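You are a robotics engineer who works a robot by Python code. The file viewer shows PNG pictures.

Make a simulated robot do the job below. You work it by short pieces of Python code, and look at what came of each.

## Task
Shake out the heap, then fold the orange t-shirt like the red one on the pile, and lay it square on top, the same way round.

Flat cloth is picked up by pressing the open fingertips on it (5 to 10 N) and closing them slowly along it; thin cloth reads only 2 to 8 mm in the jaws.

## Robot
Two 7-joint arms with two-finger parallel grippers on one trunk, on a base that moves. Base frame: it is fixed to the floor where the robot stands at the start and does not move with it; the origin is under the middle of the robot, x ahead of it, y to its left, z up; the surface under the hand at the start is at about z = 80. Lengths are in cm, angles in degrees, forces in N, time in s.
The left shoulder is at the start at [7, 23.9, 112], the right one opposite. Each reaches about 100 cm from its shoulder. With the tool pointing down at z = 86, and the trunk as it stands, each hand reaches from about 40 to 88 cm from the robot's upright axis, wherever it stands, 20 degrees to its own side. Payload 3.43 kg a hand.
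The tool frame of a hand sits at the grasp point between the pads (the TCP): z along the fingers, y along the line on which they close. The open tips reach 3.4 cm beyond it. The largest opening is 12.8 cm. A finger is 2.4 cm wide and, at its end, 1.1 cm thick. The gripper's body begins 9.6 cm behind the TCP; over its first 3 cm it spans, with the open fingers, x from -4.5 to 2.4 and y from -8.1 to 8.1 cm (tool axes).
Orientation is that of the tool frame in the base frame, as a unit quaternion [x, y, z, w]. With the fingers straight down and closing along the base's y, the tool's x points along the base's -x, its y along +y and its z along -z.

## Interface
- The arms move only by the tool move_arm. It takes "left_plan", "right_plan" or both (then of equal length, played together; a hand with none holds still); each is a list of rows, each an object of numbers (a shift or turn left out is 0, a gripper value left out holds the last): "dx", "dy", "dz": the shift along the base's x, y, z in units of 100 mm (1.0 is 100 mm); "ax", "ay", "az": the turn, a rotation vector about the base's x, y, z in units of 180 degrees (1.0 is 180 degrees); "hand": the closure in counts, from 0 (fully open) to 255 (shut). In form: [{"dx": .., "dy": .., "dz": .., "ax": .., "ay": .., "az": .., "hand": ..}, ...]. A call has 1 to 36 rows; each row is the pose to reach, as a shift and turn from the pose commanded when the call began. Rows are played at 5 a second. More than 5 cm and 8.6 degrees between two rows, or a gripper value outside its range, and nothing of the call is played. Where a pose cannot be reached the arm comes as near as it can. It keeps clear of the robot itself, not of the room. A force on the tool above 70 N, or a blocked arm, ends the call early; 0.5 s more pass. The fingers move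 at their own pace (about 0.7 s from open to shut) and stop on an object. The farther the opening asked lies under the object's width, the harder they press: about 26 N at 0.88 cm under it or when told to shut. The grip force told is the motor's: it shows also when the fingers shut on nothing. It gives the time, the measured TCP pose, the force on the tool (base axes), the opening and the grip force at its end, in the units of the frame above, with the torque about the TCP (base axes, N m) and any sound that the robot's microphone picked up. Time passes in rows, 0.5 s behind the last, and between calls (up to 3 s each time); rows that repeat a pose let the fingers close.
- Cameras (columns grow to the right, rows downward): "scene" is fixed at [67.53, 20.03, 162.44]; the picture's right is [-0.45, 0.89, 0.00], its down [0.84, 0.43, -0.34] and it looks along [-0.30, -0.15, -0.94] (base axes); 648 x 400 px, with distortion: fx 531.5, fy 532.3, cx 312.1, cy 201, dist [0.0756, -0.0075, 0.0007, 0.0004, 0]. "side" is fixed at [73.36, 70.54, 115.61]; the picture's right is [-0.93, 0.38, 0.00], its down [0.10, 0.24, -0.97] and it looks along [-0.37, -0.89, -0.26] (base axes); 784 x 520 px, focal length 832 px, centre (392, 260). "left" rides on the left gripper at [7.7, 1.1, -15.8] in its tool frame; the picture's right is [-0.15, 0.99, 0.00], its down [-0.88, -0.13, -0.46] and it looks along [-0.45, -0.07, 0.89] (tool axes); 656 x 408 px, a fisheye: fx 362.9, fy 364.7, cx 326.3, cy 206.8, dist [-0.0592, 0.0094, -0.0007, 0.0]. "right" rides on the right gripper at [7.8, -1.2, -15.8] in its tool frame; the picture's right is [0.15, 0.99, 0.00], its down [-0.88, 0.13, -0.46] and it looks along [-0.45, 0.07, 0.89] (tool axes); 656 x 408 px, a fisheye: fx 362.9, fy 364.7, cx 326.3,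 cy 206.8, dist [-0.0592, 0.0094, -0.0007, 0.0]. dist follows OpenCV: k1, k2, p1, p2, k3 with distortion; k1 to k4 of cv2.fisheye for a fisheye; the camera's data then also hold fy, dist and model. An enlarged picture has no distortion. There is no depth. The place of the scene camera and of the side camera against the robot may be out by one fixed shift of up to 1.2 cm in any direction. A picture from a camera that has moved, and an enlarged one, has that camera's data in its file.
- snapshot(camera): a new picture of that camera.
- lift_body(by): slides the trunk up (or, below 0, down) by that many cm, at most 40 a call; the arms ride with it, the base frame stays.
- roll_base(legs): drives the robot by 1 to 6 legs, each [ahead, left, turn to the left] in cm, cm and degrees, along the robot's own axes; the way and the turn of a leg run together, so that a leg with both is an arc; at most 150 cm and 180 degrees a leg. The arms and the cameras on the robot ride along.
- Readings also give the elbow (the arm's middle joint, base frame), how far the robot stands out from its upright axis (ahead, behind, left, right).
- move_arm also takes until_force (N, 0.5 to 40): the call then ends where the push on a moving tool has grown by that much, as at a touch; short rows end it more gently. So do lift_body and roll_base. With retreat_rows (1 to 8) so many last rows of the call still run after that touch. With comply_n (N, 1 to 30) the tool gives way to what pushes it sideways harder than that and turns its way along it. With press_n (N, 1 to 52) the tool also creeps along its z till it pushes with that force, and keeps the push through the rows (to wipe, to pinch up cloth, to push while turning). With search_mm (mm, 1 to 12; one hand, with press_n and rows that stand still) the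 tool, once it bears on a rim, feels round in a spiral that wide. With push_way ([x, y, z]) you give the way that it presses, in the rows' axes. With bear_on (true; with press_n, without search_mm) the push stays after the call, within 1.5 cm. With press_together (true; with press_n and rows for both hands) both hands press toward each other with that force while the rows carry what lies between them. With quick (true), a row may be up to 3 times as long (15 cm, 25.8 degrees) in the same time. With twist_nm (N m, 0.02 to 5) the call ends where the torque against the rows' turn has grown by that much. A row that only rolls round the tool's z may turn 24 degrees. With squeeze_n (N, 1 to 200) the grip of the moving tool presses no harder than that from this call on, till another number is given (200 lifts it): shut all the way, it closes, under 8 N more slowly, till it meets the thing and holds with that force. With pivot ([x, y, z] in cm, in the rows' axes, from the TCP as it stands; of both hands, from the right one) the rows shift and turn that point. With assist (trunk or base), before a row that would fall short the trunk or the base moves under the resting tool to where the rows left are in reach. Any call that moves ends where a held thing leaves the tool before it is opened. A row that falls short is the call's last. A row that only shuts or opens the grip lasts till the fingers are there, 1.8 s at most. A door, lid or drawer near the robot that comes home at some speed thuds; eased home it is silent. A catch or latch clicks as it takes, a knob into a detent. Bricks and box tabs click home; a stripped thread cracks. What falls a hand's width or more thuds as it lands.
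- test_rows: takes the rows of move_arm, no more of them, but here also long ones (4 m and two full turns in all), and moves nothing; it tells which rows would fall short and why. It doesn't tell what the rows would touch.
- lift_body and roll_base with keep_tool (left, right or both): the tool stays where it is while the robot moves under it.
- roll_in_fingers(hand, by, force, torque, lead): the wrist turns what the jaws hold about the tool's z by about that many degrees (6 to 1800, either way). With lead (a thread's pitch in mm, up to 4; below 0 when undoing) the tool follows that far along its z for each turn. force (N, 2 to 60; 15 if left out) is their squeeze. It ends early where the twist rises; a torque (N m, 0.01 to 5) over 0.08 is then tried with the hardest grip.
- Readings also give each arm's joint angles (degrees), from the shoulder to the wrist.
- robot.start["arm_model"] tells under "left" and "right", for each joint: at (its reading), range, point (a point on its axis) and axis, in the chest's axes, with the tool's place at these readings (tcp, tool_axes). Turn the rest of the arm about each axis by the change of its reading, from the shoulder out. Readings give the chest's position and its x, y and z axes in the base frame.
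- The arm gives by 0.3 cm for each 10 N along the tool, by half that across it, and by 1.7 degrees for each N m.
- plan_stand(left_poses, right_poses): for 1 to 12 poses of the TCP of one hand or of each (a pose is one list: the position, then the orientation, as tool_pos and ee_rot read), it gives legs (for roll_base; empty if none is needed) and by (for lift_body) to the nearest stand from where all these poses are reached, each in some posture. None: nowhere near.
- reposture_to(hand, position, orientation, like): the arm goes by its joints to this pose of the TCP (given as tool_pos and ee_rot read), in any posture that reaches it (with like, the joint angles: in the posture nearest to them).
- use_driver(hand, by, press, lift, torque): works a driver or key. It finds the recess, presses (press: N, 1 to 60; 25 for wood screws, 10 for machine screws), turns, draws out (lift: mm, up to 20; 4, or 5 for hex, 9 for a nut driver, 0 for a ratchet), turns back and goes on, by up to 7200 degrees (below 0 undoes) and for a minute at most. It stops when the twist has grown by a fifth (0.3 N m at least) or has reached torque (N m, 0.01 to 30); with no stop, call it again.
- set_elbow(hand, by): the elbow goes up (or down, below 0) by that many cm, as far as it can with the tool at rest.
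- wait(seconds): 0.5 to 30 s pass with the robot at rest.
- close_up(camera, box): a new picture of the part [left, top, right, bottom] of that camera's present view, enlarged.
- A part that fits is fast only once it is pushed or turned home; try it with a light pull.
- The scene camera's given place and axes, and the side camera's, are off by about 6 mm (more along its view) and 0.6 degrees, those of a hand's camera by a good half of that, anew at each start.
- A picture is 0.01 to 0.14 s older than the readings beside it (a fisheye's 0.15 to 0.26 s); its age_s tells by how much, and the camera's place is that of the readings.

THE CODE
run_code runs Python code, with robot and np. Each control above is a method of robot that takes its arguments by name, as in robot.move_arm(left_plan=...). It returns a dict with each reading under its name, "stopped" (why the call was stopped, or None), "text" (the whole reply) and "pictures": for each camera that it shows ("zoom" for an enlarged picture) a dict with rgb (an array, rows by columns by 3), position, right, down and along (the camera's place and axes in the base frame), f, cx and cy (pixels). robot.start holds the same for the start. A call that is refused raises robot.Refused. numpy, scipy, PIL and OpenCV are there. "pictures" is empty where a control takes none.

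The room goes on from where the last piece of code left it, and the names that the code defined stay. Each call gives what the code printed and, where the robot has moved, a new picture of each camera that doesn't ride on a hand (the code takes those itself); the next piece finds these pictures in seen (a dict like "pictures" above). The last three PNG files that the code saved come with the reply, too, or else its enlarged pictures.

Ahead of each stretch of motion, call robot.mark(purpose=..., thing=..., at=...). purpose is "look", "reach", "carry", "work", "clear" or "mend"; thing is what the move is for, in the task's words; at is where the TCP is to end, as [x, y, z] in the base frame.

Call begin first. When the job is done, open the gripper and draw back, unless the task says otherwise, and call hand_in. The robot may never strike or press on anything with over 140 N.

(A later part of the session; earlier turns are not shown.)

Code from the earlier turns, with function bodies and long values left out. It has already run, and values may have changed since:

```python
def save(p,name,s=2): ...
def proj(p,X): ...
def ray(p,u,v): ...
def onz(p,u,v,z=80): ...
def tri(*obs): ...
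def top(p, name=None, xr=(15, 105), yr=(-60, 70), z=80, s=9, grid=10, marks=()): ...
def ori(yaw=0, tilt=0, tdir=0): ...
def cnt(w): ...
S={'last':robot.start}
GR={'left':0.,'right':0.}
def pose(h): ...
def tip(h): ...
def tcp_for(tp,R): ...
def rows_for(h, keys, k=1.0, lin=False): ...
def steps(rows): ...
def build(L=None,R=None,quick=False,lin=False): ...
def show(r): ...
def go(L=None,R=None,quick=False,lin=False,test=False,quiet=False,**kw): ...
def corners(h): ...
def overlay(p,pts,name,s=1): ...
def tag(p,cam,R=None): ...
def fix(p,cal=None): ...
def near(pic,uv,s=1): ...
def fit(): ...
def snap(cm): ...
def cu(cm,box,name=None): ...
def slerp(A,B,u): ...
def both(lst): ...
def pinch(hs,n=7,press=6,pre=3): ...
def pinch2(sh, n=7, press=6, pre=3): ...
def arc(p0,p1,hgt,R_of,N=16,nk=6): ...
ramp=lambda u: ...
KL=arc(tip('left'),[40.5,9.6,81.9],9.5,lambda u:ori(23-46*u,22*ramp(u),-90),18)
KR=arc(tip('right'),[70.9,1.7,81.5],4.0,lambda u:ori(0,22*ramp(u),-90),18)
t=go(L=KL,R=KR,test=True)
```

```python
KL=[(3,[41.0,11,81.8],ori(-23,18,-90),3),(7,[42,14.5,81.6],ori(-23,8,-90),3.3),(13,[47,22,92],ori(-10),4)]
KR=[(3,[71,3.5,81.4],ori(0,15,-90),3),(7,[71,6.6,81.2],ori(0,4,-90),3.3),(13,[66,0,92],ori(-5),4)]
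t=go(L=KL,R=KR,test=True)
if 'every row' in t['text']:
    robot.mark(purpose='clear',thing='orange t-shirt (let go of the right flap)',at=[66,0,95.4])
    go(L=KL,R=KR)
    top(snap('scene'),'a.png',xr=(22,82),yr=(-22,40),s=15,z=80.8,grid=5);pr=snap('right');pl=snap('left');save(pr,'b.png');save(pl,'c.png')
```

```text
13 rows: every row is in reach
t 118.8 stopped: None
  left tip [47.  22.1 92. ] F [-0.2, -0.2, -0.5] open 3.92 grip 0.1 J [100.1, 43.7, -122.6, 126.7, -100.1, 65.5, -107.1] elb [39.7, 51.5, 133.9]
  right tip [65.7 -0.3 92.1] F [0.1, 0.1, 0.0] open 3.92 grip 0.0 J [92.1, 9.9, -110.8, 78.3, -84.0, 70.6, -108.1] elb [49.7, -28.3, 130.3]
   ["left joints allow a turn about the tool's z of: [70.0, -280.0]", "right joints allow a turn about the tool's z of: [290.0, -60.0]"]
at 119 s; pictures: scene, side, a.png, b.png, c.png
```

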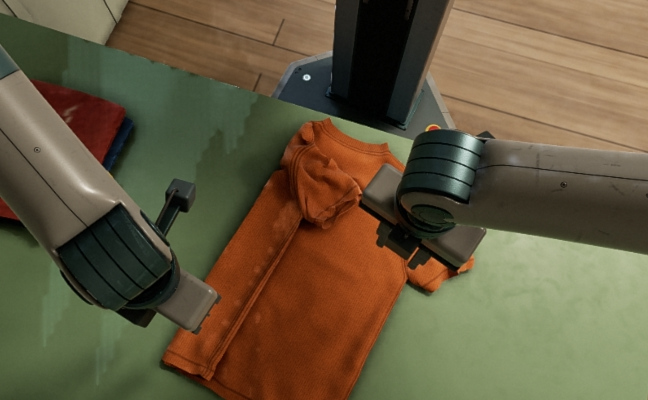

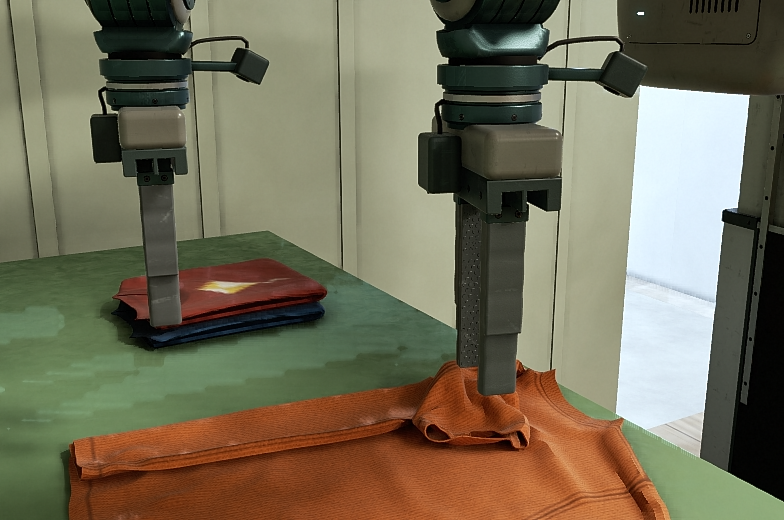

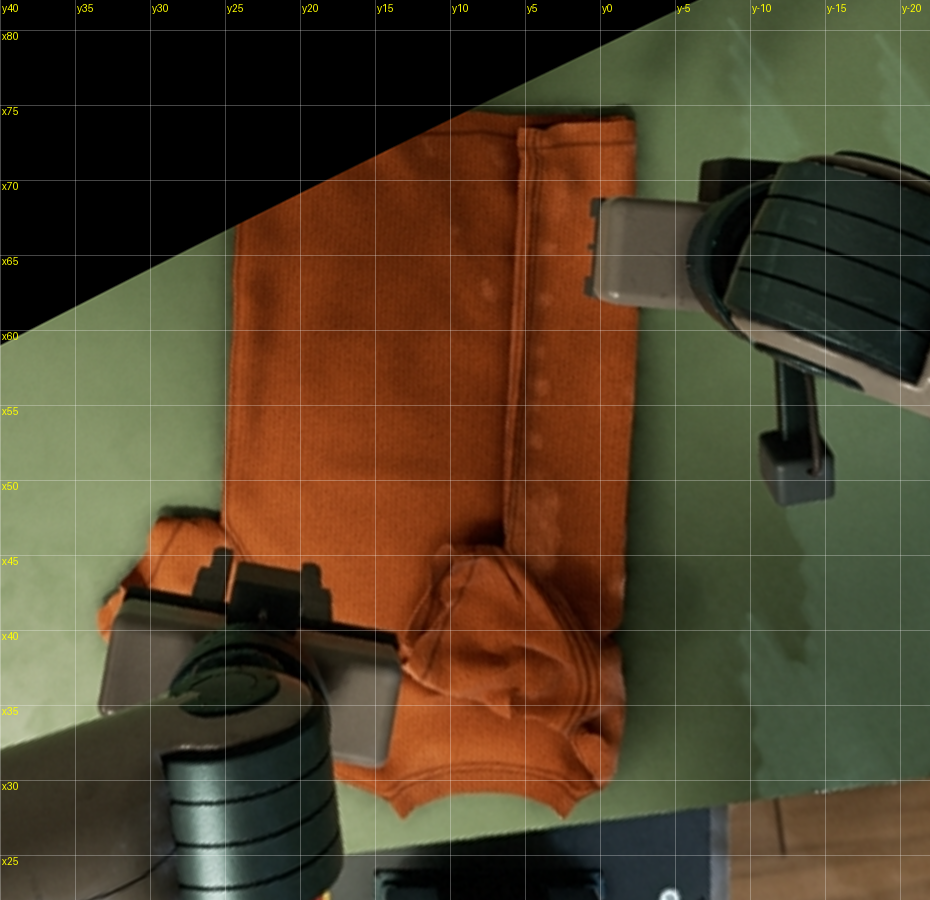

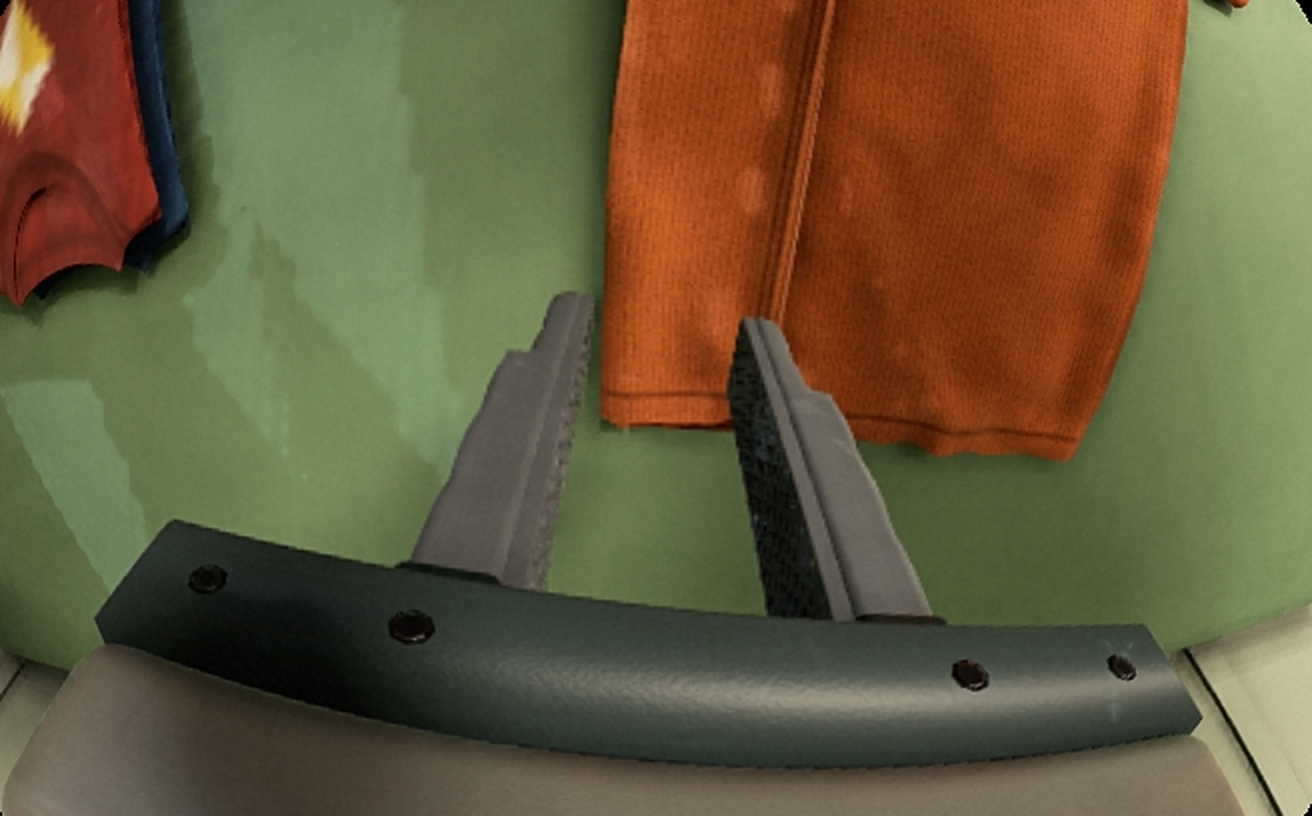

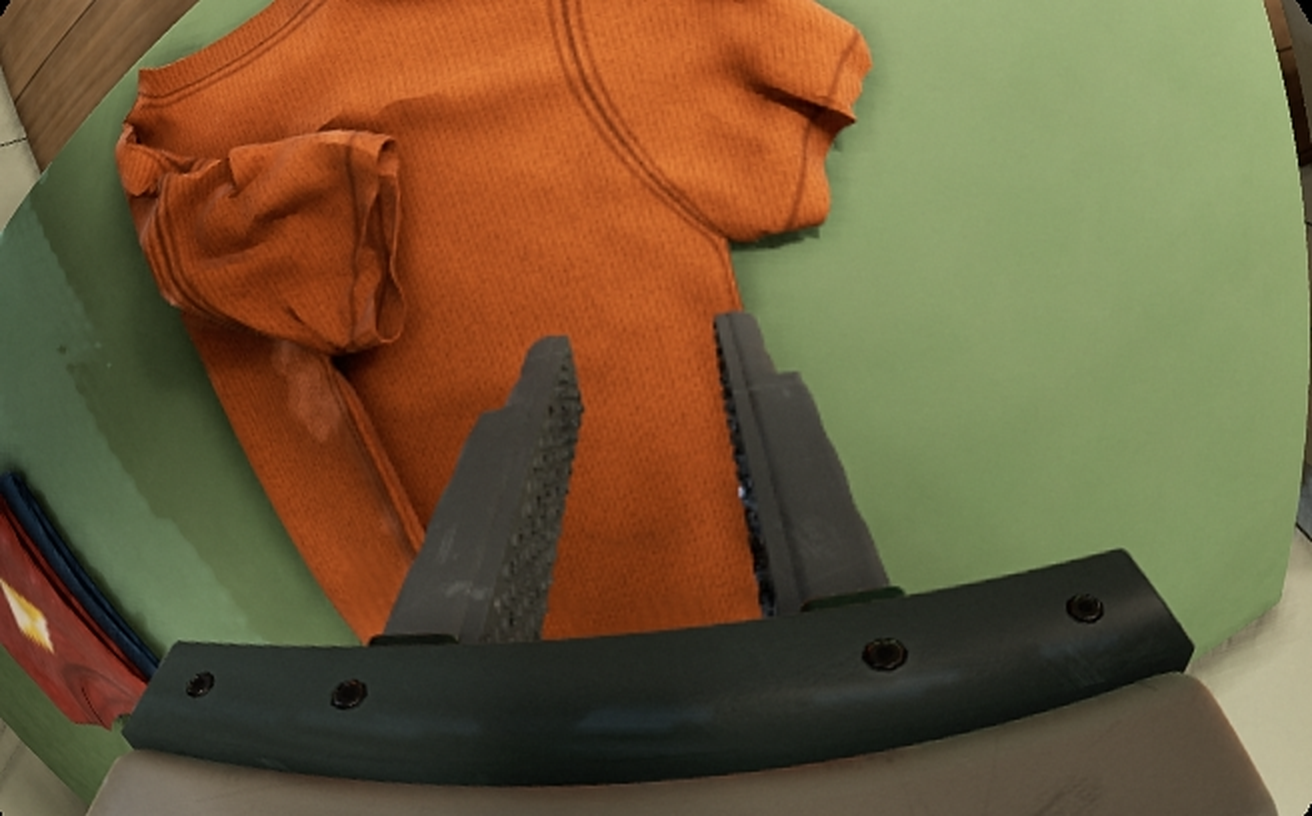

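```python
top(pr,'a.png',xr=(55,82),yr=(-6,30),s=24,z=80.4,grid=2);top(pl,'b.png',xr=(26,55),yr=(-6,38),s=22,z=80.8,grid=2);cu('side',[390,340,640,470],'c.png')
KL=[(5,[56,32,93],ori(-5),4),(11,[70,28,90],ori(0),4),(16,[72.7,22.8,85],ori(0),4),(19,None,None,None)]
KR=[(6,[46,3,93],ori(-15),4),(14,[42,26,90],ori(-29),4),(19,[42.3,31.5,85],ori(-29),4)]
t=go(L=KL,R=KR,test=True)
```

```text
19 rows: right hand would fall short: row 17, 18, 19 (row 17: the arm would meet the robot's body; short by 0.7 cm and 0.0 degrees; no clear posture reaches the last pose from here; it does with the base 7.1 cm ahead and 7.1 to the left and the trunk moved by -15.0; with assist the robot looks for a place from which the rows are in reach)
at 119 s; pictures: scene, side, a.png, b.png, c.png
```

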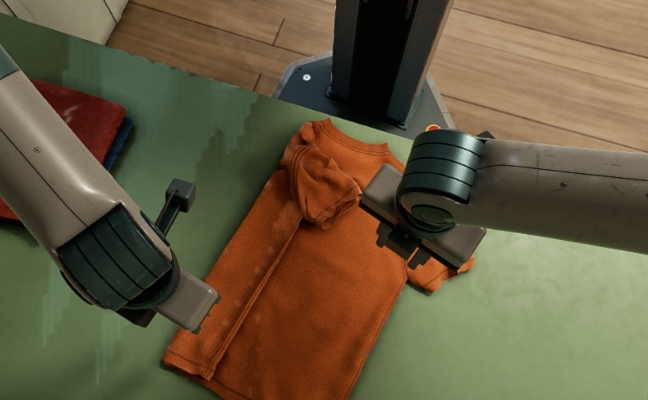

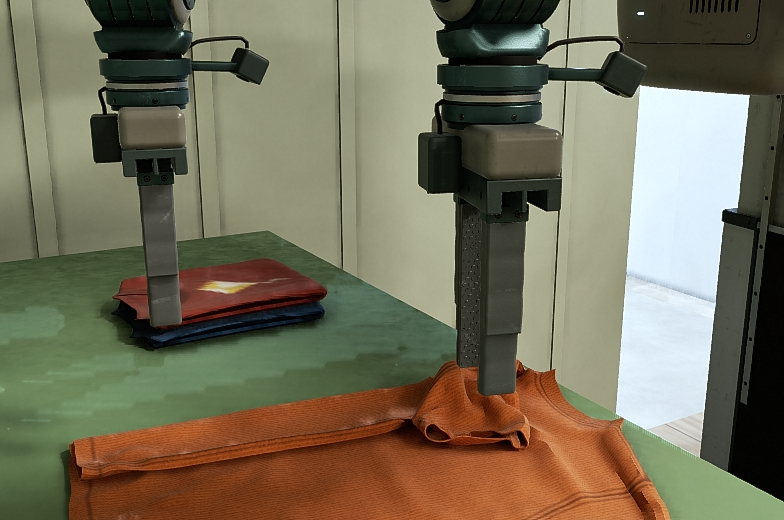

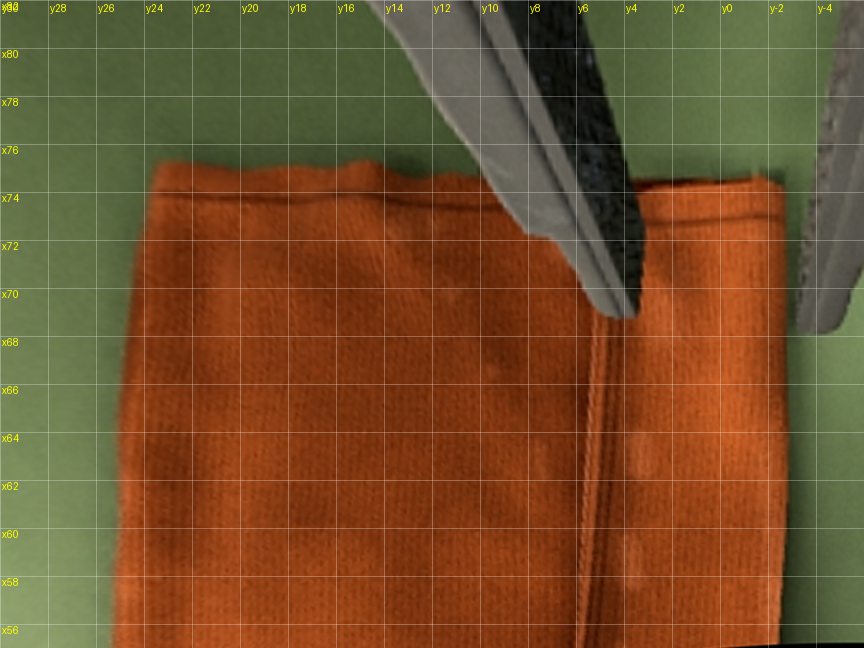

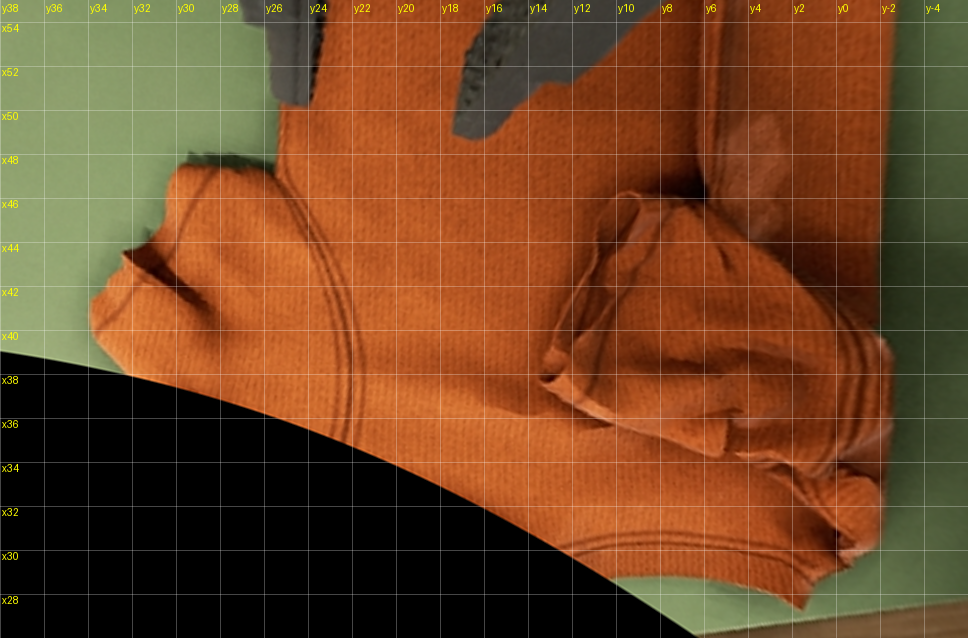

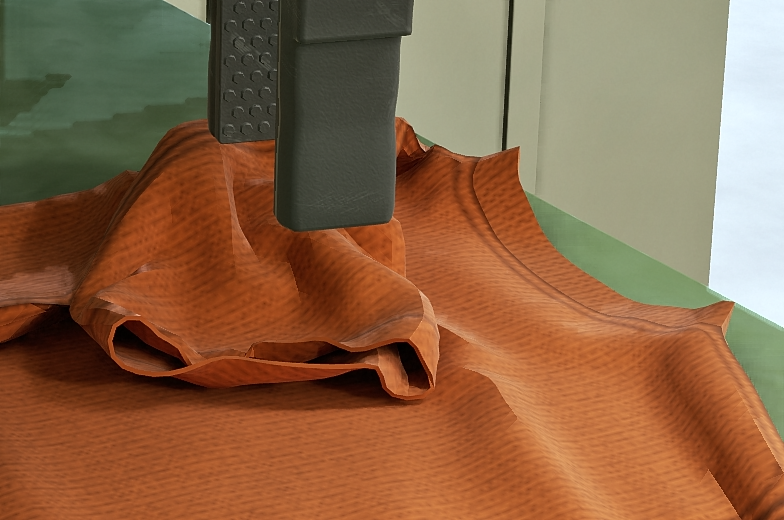

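```python
robot.mark(purpose='reach',thing='orange t-shirt (left side: hem corner and sleeve)',at=[72.7,23.2,83.7])
r=robot.roll_base(legs=[[0,11,0]]);S['last']=r;show(r);print(r['robot x, y, heading'])
KL=[(5,[60,34,92],ori(-5),4),(10,[71,27,89],ori(0),4),(14,[72.6,23.2,85],ori(0),4),(17,None,None,None)]
KR=[(6,[47,13,92],ori(-15),4),(13,[42.4,28,89],ori(-29),4),(17,[42.2,31.8,85],ori(-29),4)]
t=go(L=KL,R=KR,test=True)
if 'every row' in t['text']:
    go(L=KL,R=KR)
    a=cu('left',[200,40,460,280]);b=cu('right',[200,40,460,280])
    top(a,'a.png',xr=(62,80),yr=(14,32),s=36,z=80.4,grid=2);top(b,'b.png',xr=(32,50),yr=(22,40),s=36,z=80.6,grid=2)
```

```text
t 120.5 stopped: None
  left tip [47.  33.2 91.9] F [0.0, 0.5, -0.4] open 3.92 grip 0.0 J [100.0, 43.8, -122.7, 126.7, -100.1, 65.4, -107.2] elb [39.6, 62.5, 133.9]
  right tip [65.6 10.8 92. ] F [0.1, -0.5, -0.1] open 3.92 grip 0.1 J [92.0, 10.0, -110.7, 78.5, -83.9, 70.4, -108.1] elb [49.7, -17.5, 130.3]
[-0.31, 10.61, -0.2]
17 rows: every row is in reach
t 125.1 stopped: None
  left tip [72.6 23.1 85.1] F [0.2, 0.2, 0.1] open 3.92 grip 0.0 J [86.6, 15.6, -114.6, 64.3, -81.9, 65.7, -132.1] elb [48.9, 43.5, 125.9]
  right tip [42.2 31.5 85. ] F [0.1, -0.1, 0.0] open 3.92 grip 0.0 J [85.0, -14.5, -112.9, 89.9, -95.3, 68.4, -44.6] elb [47.4, 0.6, 124.9]
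   ["left joints allow a turn about the tool's z of: [30.0, -310.0]", "right joints allow a turn about the tool's z of: [220.0, -120.0]"]
at 125 s; pictures: scene, side, a.png, b.png
```

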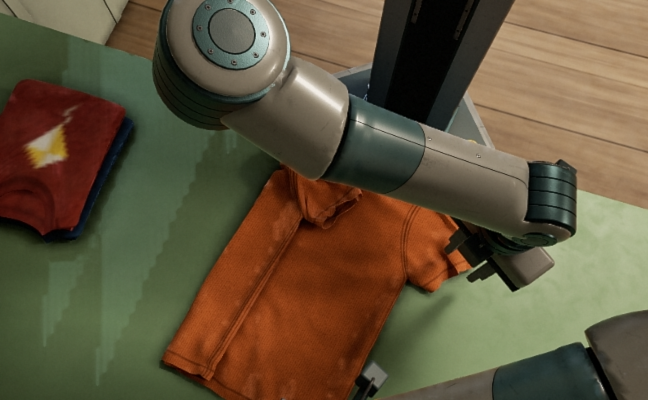

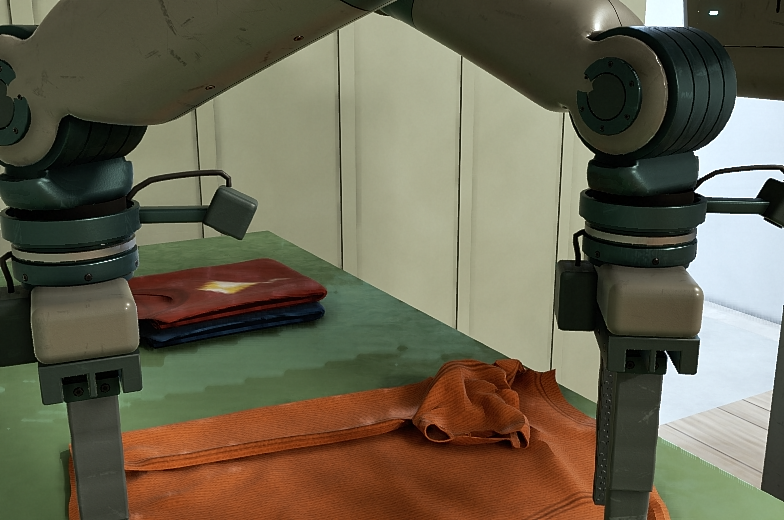

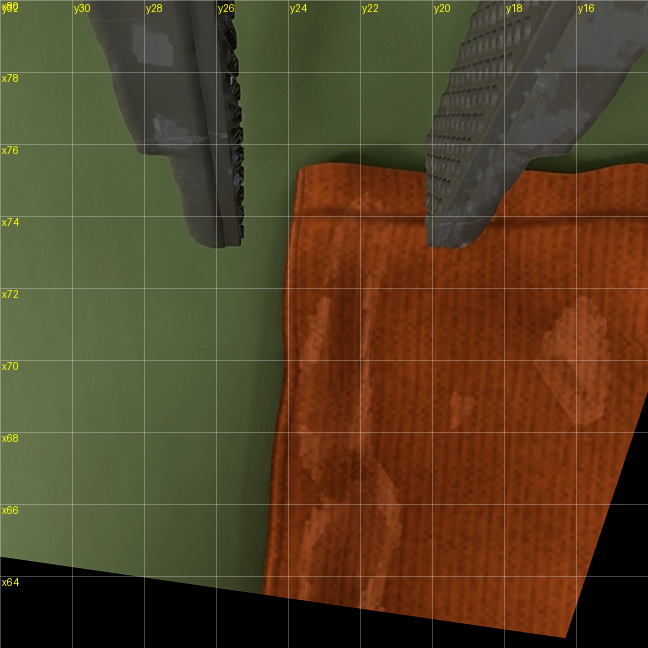

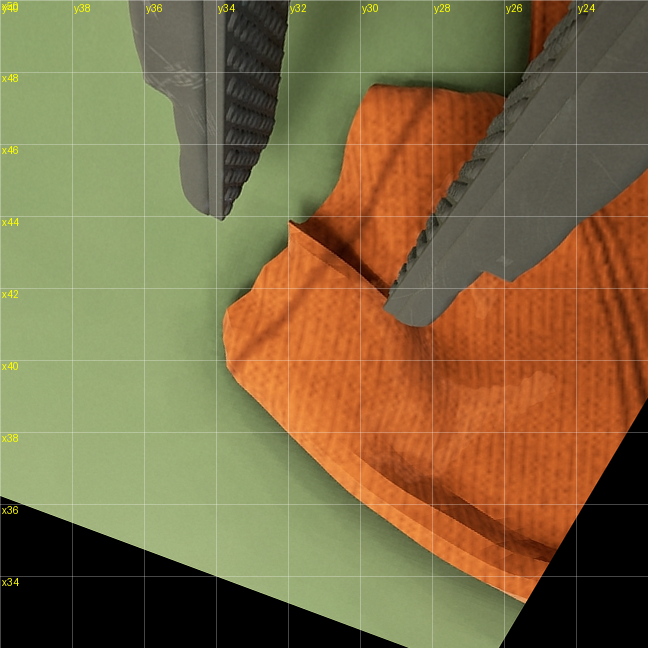

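```python
go(L=[(4,[72.6,23.4,80.8],None,None)],R=[(4,[41.9,32.0,80.8],ori(-35),None)],quiet=True)
pinch2({'right':np.array([-0.57,-0.82])*1.6,'left':np.array([0,-1.6])})
a=cu('left',[220,80,440,280],'a.png');b=cu('right',[220,80,440,280],'b.png')
```

```text
t 129.8 stopped: None
  left tip [72.6 21.8 80.2] F [-0.3, 2.0, 6.6] open 0.24 grip 26.3 J [82.1, 12.4, -115.7, 58.6, -82.4, 62.5, -133.6] elb [48.9, 41.1, 122.6]
  right tip [41.  30.9 80.3] F [1.2, 1.8, 5.6] open 0.38 grip 25.8 J [80.5, -14.8, -116.6, 89.1, -100.2, 65.9, -36.4] elb [46.9, 0.7, 121.7]
   ["left joints allow a turn about the tool's z of: [30.0, -310.0]", "right joints allow a turn about the tool's z of: [240.0, -130.0]"]
at 130 s; pictures: scene, side, a.png, b.png
```

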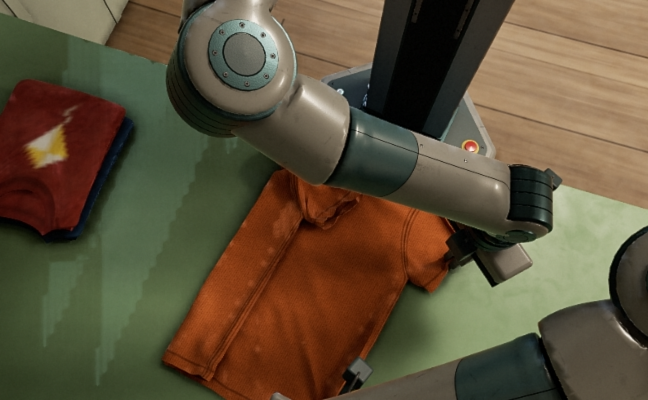

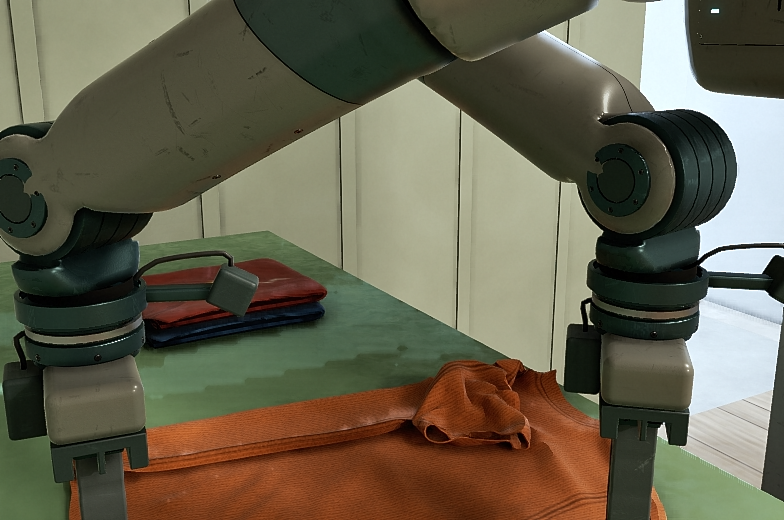

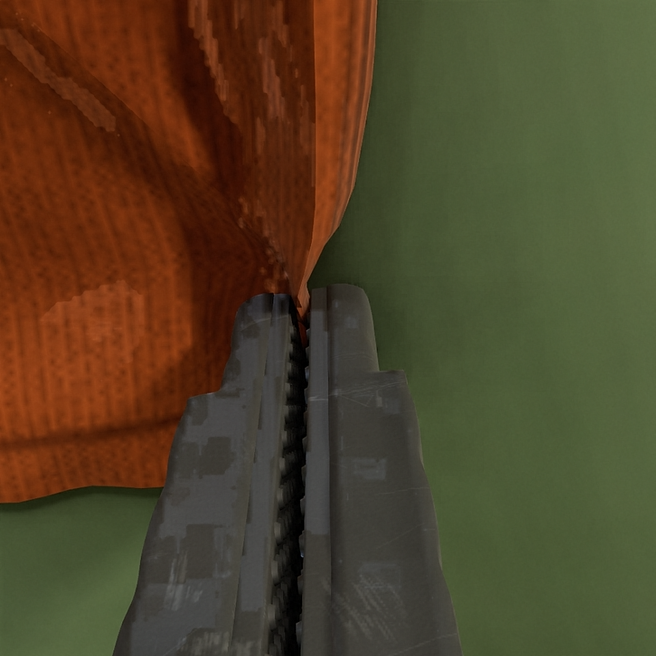

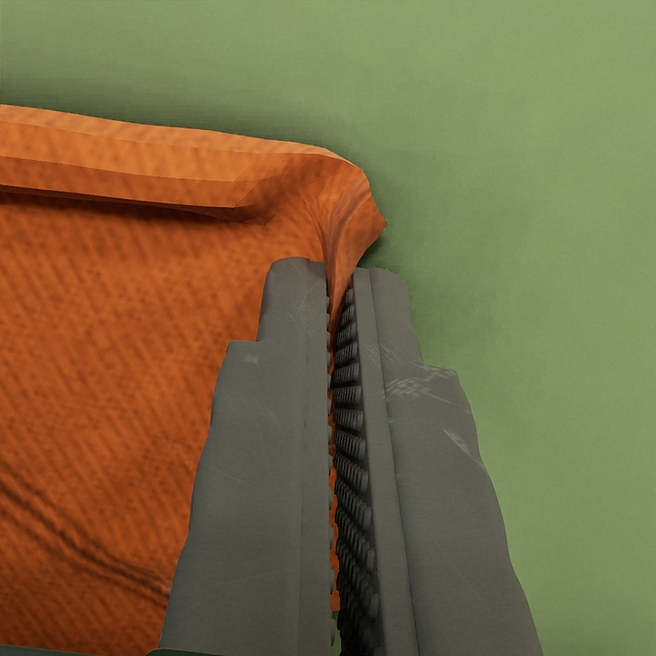

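```python
KR=arc(tip('right'),[40.0,6.0,83.0],10.0,lambda u:ori(-35+65*u,22*ramp(u),90),18)
KL=arc(tip('left'),[72.5,13.4,81.3],3.7,lambda u:ori(0,12*ramp(u),90),18)
t=go(L=KL,R=KR,test=True)
if 'every row' in t['text']:
    robot.mark(purpose='work',thing='orange t-shirt (fold the left side in)',at=[72.5,12.7,84.6])
    go(L=KL,R=KR)
    top(snap('scene'),'a.png',xr=(22,82),yr=(-22,40),s=15,z=80.8,grid=5);pl=snap('left');pr=snap('right');top(pl,'b.png',xr=(60,82),yr=(-6,26),s=24,z=80.8,grid=2);save(pr,'c.png')
```

```text
18 rows: every row is in reach
t 134.8 stopped: None
  left tip [72.5 13.4 81. ] F [-0.3, 0.2, 0.2] open 0.24 grip 25.9 J [80.5, -5.5, -118.7, 41.8, -83.7, 73.6, -130.8] elb [48.5, 27.9, 121.5]
  right tip [40.   5.9 82.7] F [1.1, -0.4, -0.1] open 0.35 grip 25.6 J [84.7, 31.3, -126.4, 127.8, -128.7, 42.5, -99.4] elb [44.6, -33.1, 124.6]
   ["left joints allow a turn about the tool's z of: [40.0, -310.0]", "right joints allow a turn about the tool's z of: [330.0, -100.0]"]
at 135 s; pictures: scene, side, a.png, b.png, c.png
```

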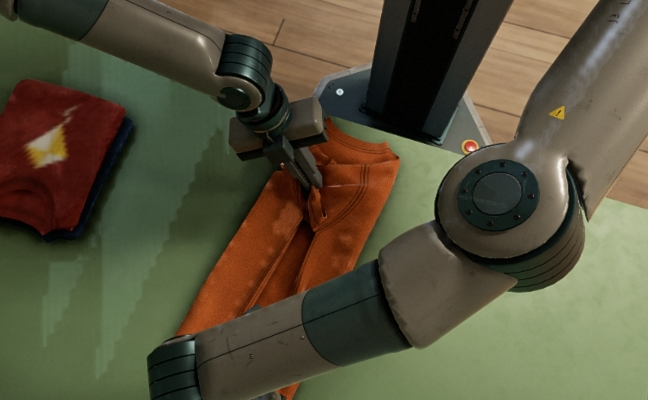

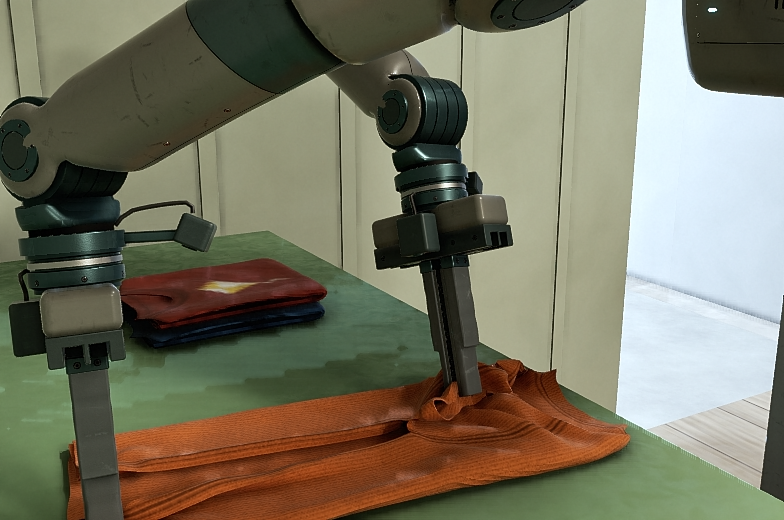

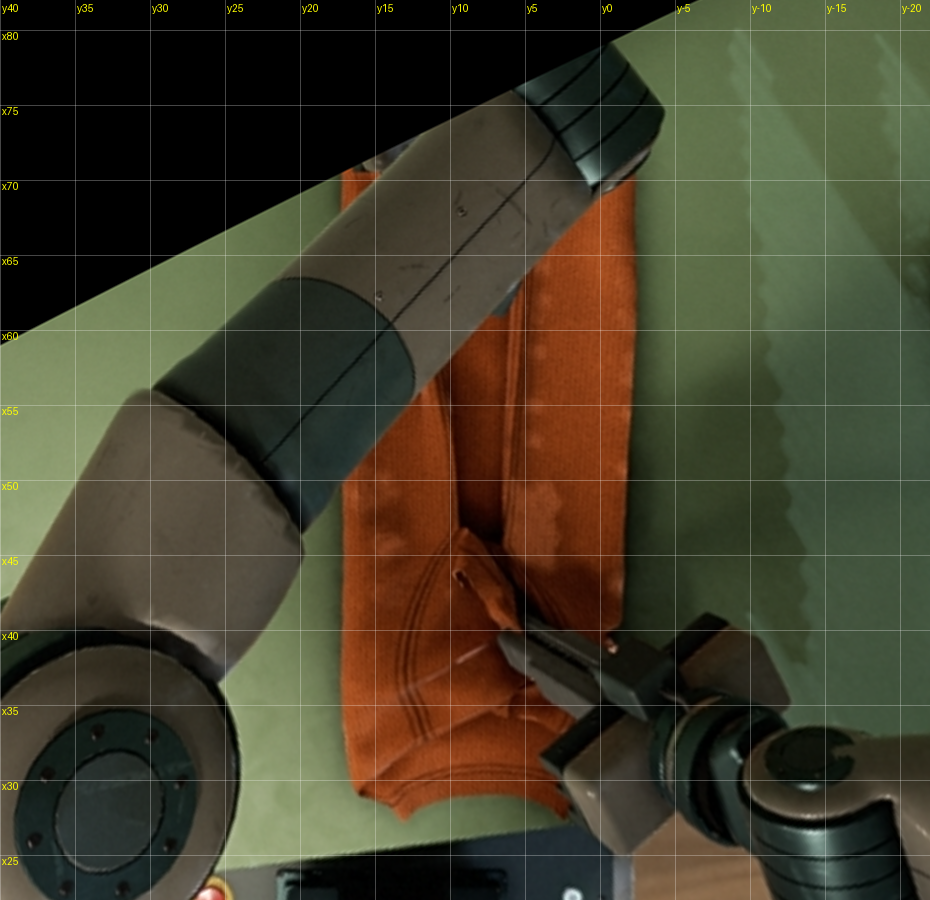

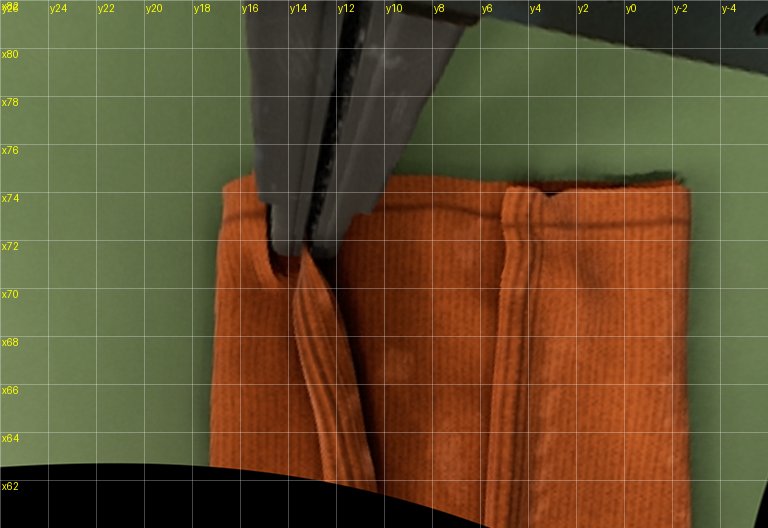

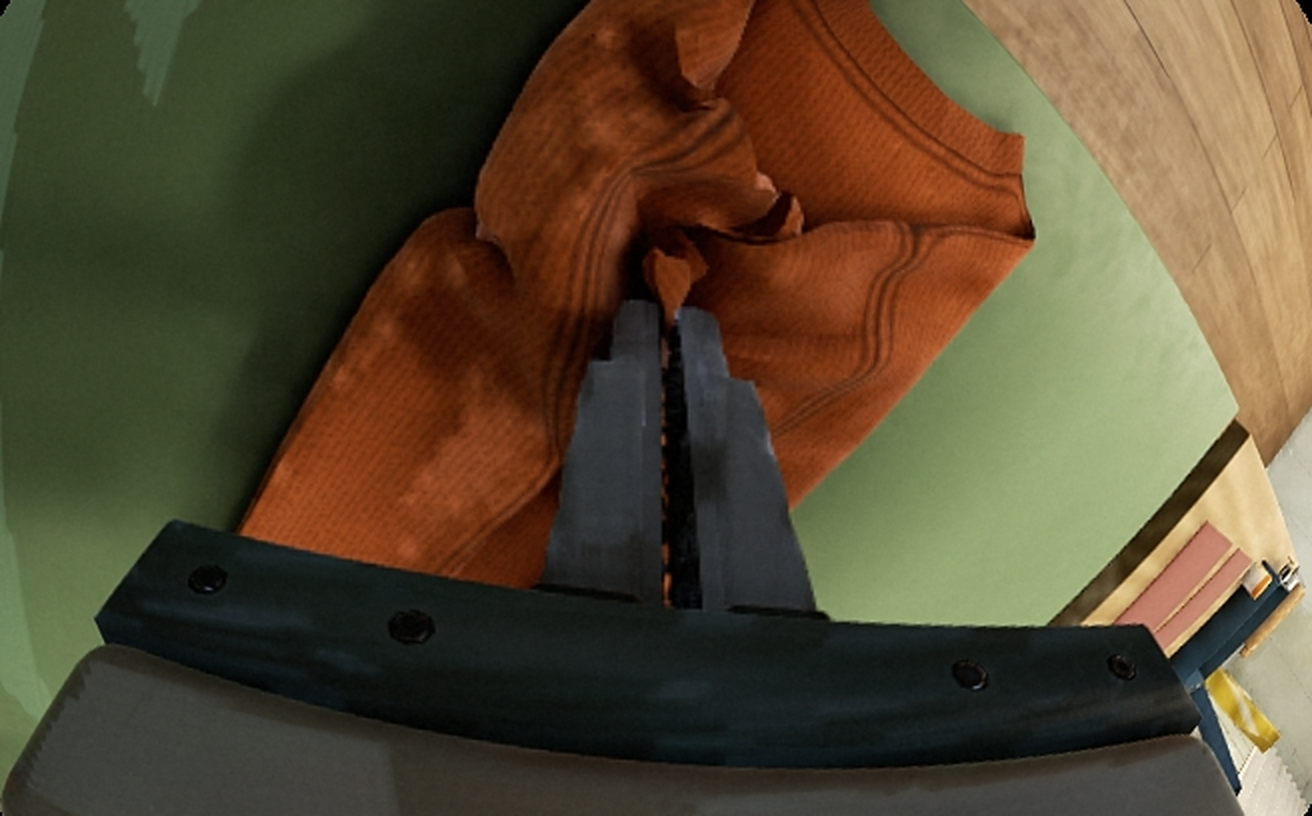

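```python
KL=[(3,[72.5,11.9,81.2],ori(0,8,90),3),(7,[72.5,9.0,81.1],ori(0,0,90),3.3),(12,[68,15,90],ori(10),4),(20,[46,27,95],ori(60),4.5)]
KR=[(3,[40.6,4.9,83.1],ori(30,22,90),2.6),(7,[41.6,3.0,83.8],ori(30,18,90),2.8),(12,[42,0,92],ori(10,5,90),4),(20,[40,-9,95],ori(-45),4.5)]
t=go(L=KL,R=KR,test=True)
if 'every row' in t['text']:
    robot.mark(purpose='clear',thing='orange t-shirt (let go of the left flap)',at=[46,27,98.4])
    go(L=KL,R=KR)
    ps=snap('scene');top(ps,'a.png',xr=(22,82),yr=(-22,40),s=15,z=81,grid=5);a=cu('scene',[250,100,420,250],'b.png');b=cu('side',[380,330,650,500],'c.png')
```

```text
21 rows: every row is in reach
t 140.5 stopped: None
  left tip [46. 27. 95.] F [0.6, 0.0, -0.5] open 4.58 grip 0.1 J [104.9, 34.7, -122.9, 128.2, -95.3, 63.8, -28.8] elb [43.0, 57.0, 137.5]
  right tip [40. -9. 95.] F [0.2, 0.3, 0.1] open 4.55 grip 0.1 J [101.6, 43.1, -120.5, 139.7, -102.4, 69.2, -38.4] elb [39.9, -40.3, 134.8]
   ["left joints allow a turn about the tool's z of: [140.0, -200.0]", "right joints allow a turn about the tool's z of: [210.0, -140.0]"]
at 140 s; pictures: scene, side, a.png, b.png, c.png
```

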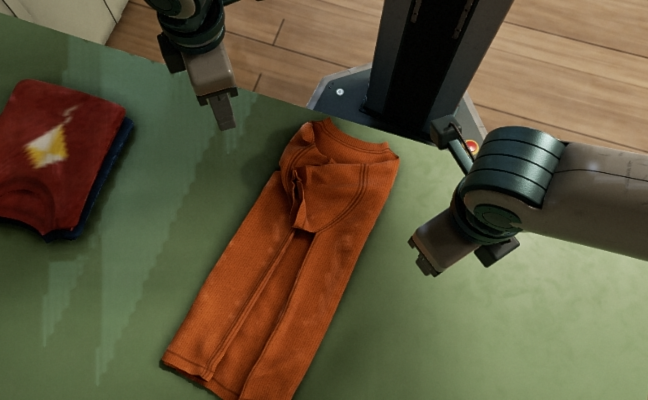

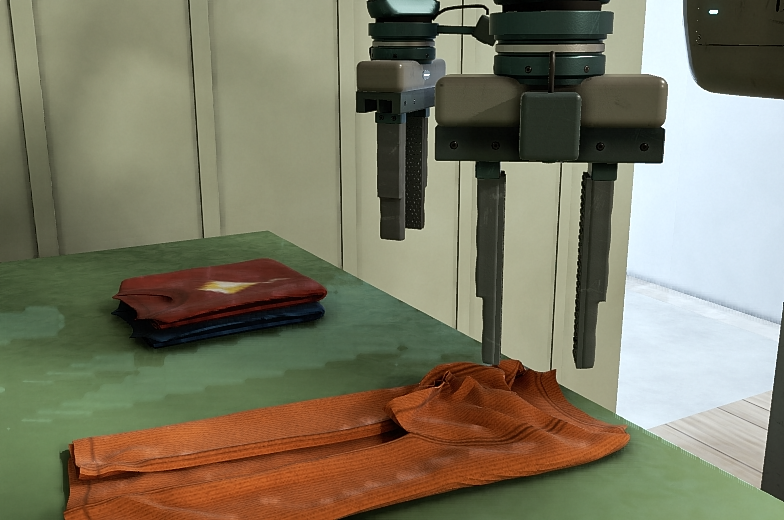

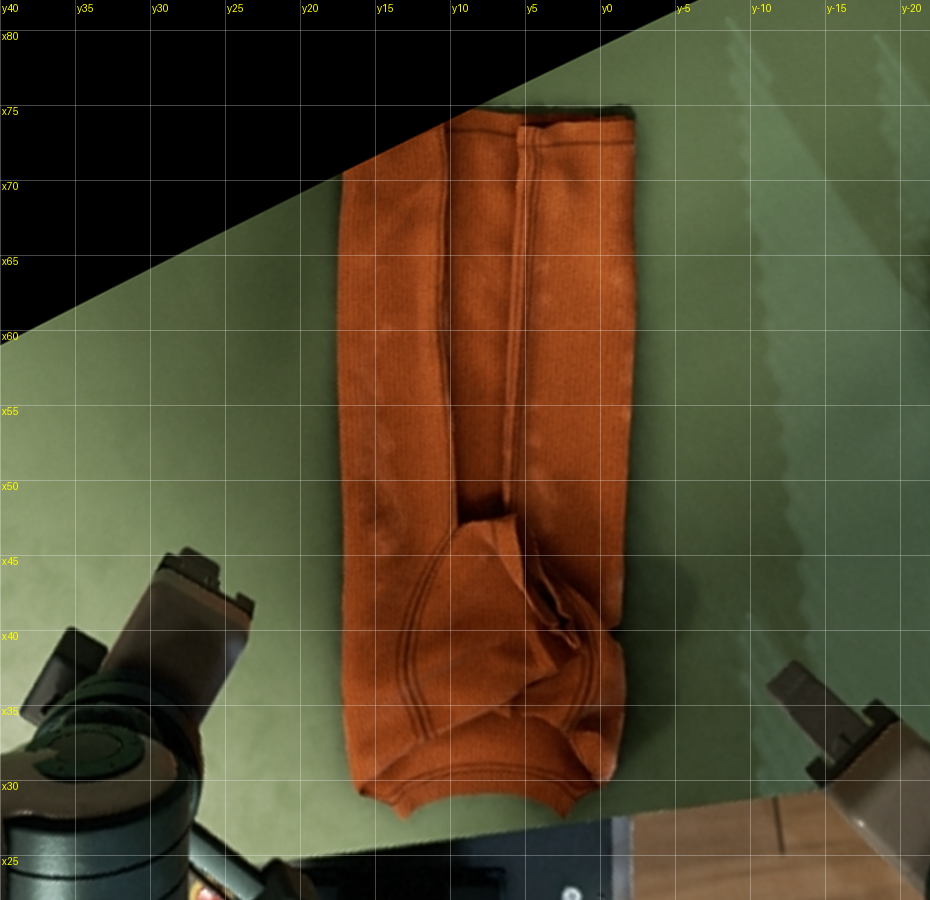

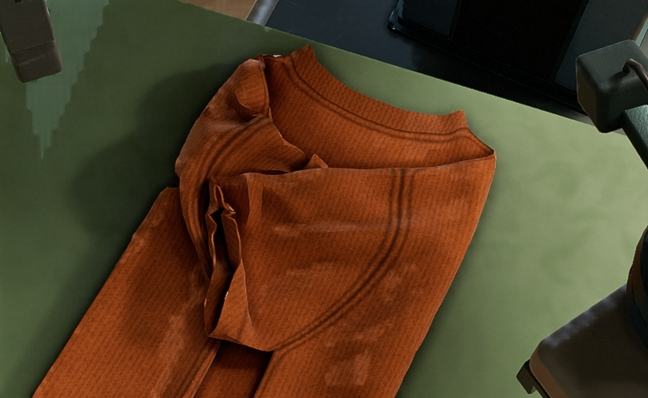

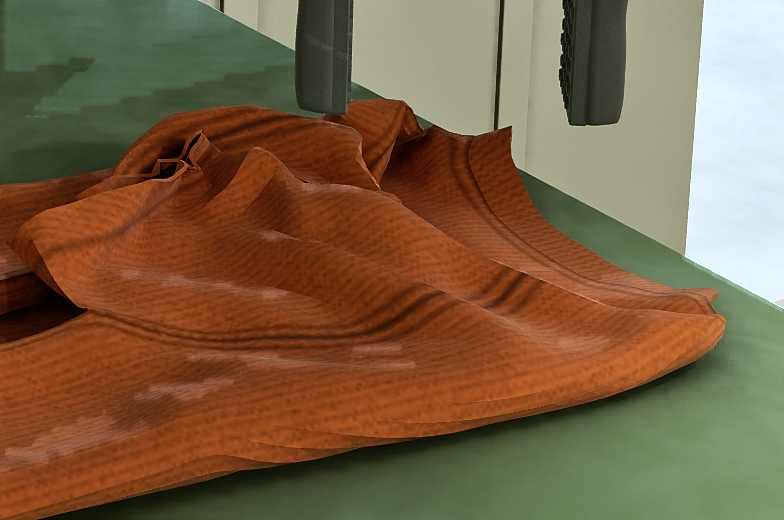

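```python
RL=ori(90,14,-90);RR=ori(-90,14,90)
KL=[(7,[33,17,88],RL,4.6),(10,[30.4,14.9,85],RL,4.6)]
KR=[(7,[33,-1.5,88.5],RR,4.6),(10,[30.4,0.5,85.5],RR,4.6)]
t=go(L=KL,R=KR,test=True)
path=[(13,30.4,80.3),(15,32.3,80.3),(19,37,87),(23,45,94.5),(26,52,97),(30,66.5,87),(33,71.6,82.3),(36,76,82.3)]
t=go(L=KL+[(n,[x,14.9,z],None,None) for n,x,z in path],R=KR+[(n,[x,0.5,z],None,None) for n,x,z in path],test=True)
```

```text
12 rows: right hand would fall short: row 8, 9, 10, 11, 12 (row 8: joint 4 at its end (1 is at the shoulder); short by 1.6 cm and 3.0 degrees; the last pose is in reach with the trunk moved by 5.0 cm; with assist the robot looks for a place from which the rows are in reach)
41 rows: right hand would fall short: row 6, 7, 8, 9, 10 (row 6: joint 4 at its end (1 is at the shoulder); short by 0.9 cm and 2.0 degrees; another posture of the arm reaches the last pose; with assist the robot looks for a place from which the rows are in reach)
at 140 s; pictures: scene, side
```

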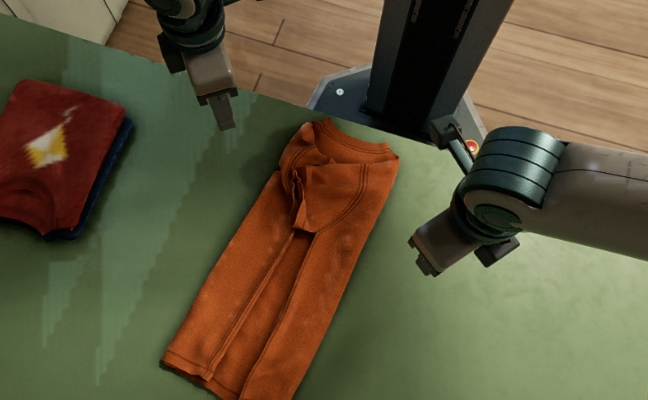

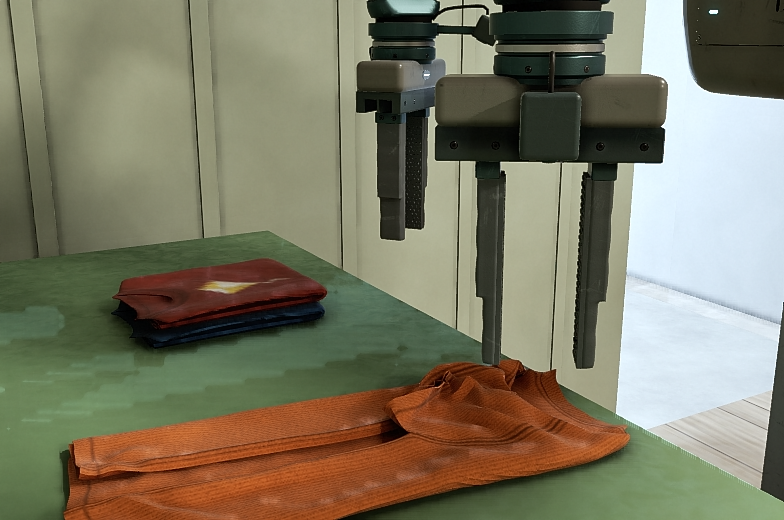

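```python
robot.mark(purpose='reach',thing='orange t-shirt (shoulder corners)',at=[30.4,15.7,83.6])
r=robot.lift_body(by=4);S['last']=r;print(r['chest position'])
KL=[(8,[34,17,88],RL,4.6),(12,[30.6,14.9,84.8],RL,4.6)]
KR=[(8,[34.5,-1.5,88.5],RR,4.6),(12,[30.6,0.5,85.3],RR,4.6)]
t=go(L=KL,R=KR,test=True)
t2=go(L=KL+[(n+2,[x,14.9,z],None,None) for n,x,z in path],R=KR+[(n+2,[x,0.5,z],None,None) for n,x,z in path],test=True)
if 'every row' in t['text']:
    go(L=KL,R=KR)
    a=cu('left',[180,0,480,280]);b=cu('right',[180,0,480,280])
    top(a,'a.png',xr=(24,42),yr=(5,23),s=36,z=81,grid=2);top(b,'b.png',xr=(24,42),yr=(-8,10),s=36,z=81.5,grid=2)
```

```text
[0.56, 10.84, 133.88]
12 rows: every row is in reach
42 rows: every row is in reach
t 144.6 stopped: None
  left tip [30.6 14.9 84.9] F [1.3, 0.4, -0.1] open 4.58 grip 0.0 J [71.6, 25.9, -119.9, 137.0, -137.4, 66.7, 32.1] elb [44.2, 51.01, 119.9]
  right tip [30.5  0.5 85.3] F [0.8, -0.4, 0.1] open 4.55 grip 0.0 J [68.9, 38.3, -117.5, 140.9, -137.9, 67.0, 22.1] elb [39.5, -37.3, 119.9]
   ["left joints allow a turn about the tool's z of: [230.0, -200.0]", "right joints allow a turn about the tool's z of: [200.0, -220.0]"]
at 145 s; pictures: scene, side, a.png, b.png
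```

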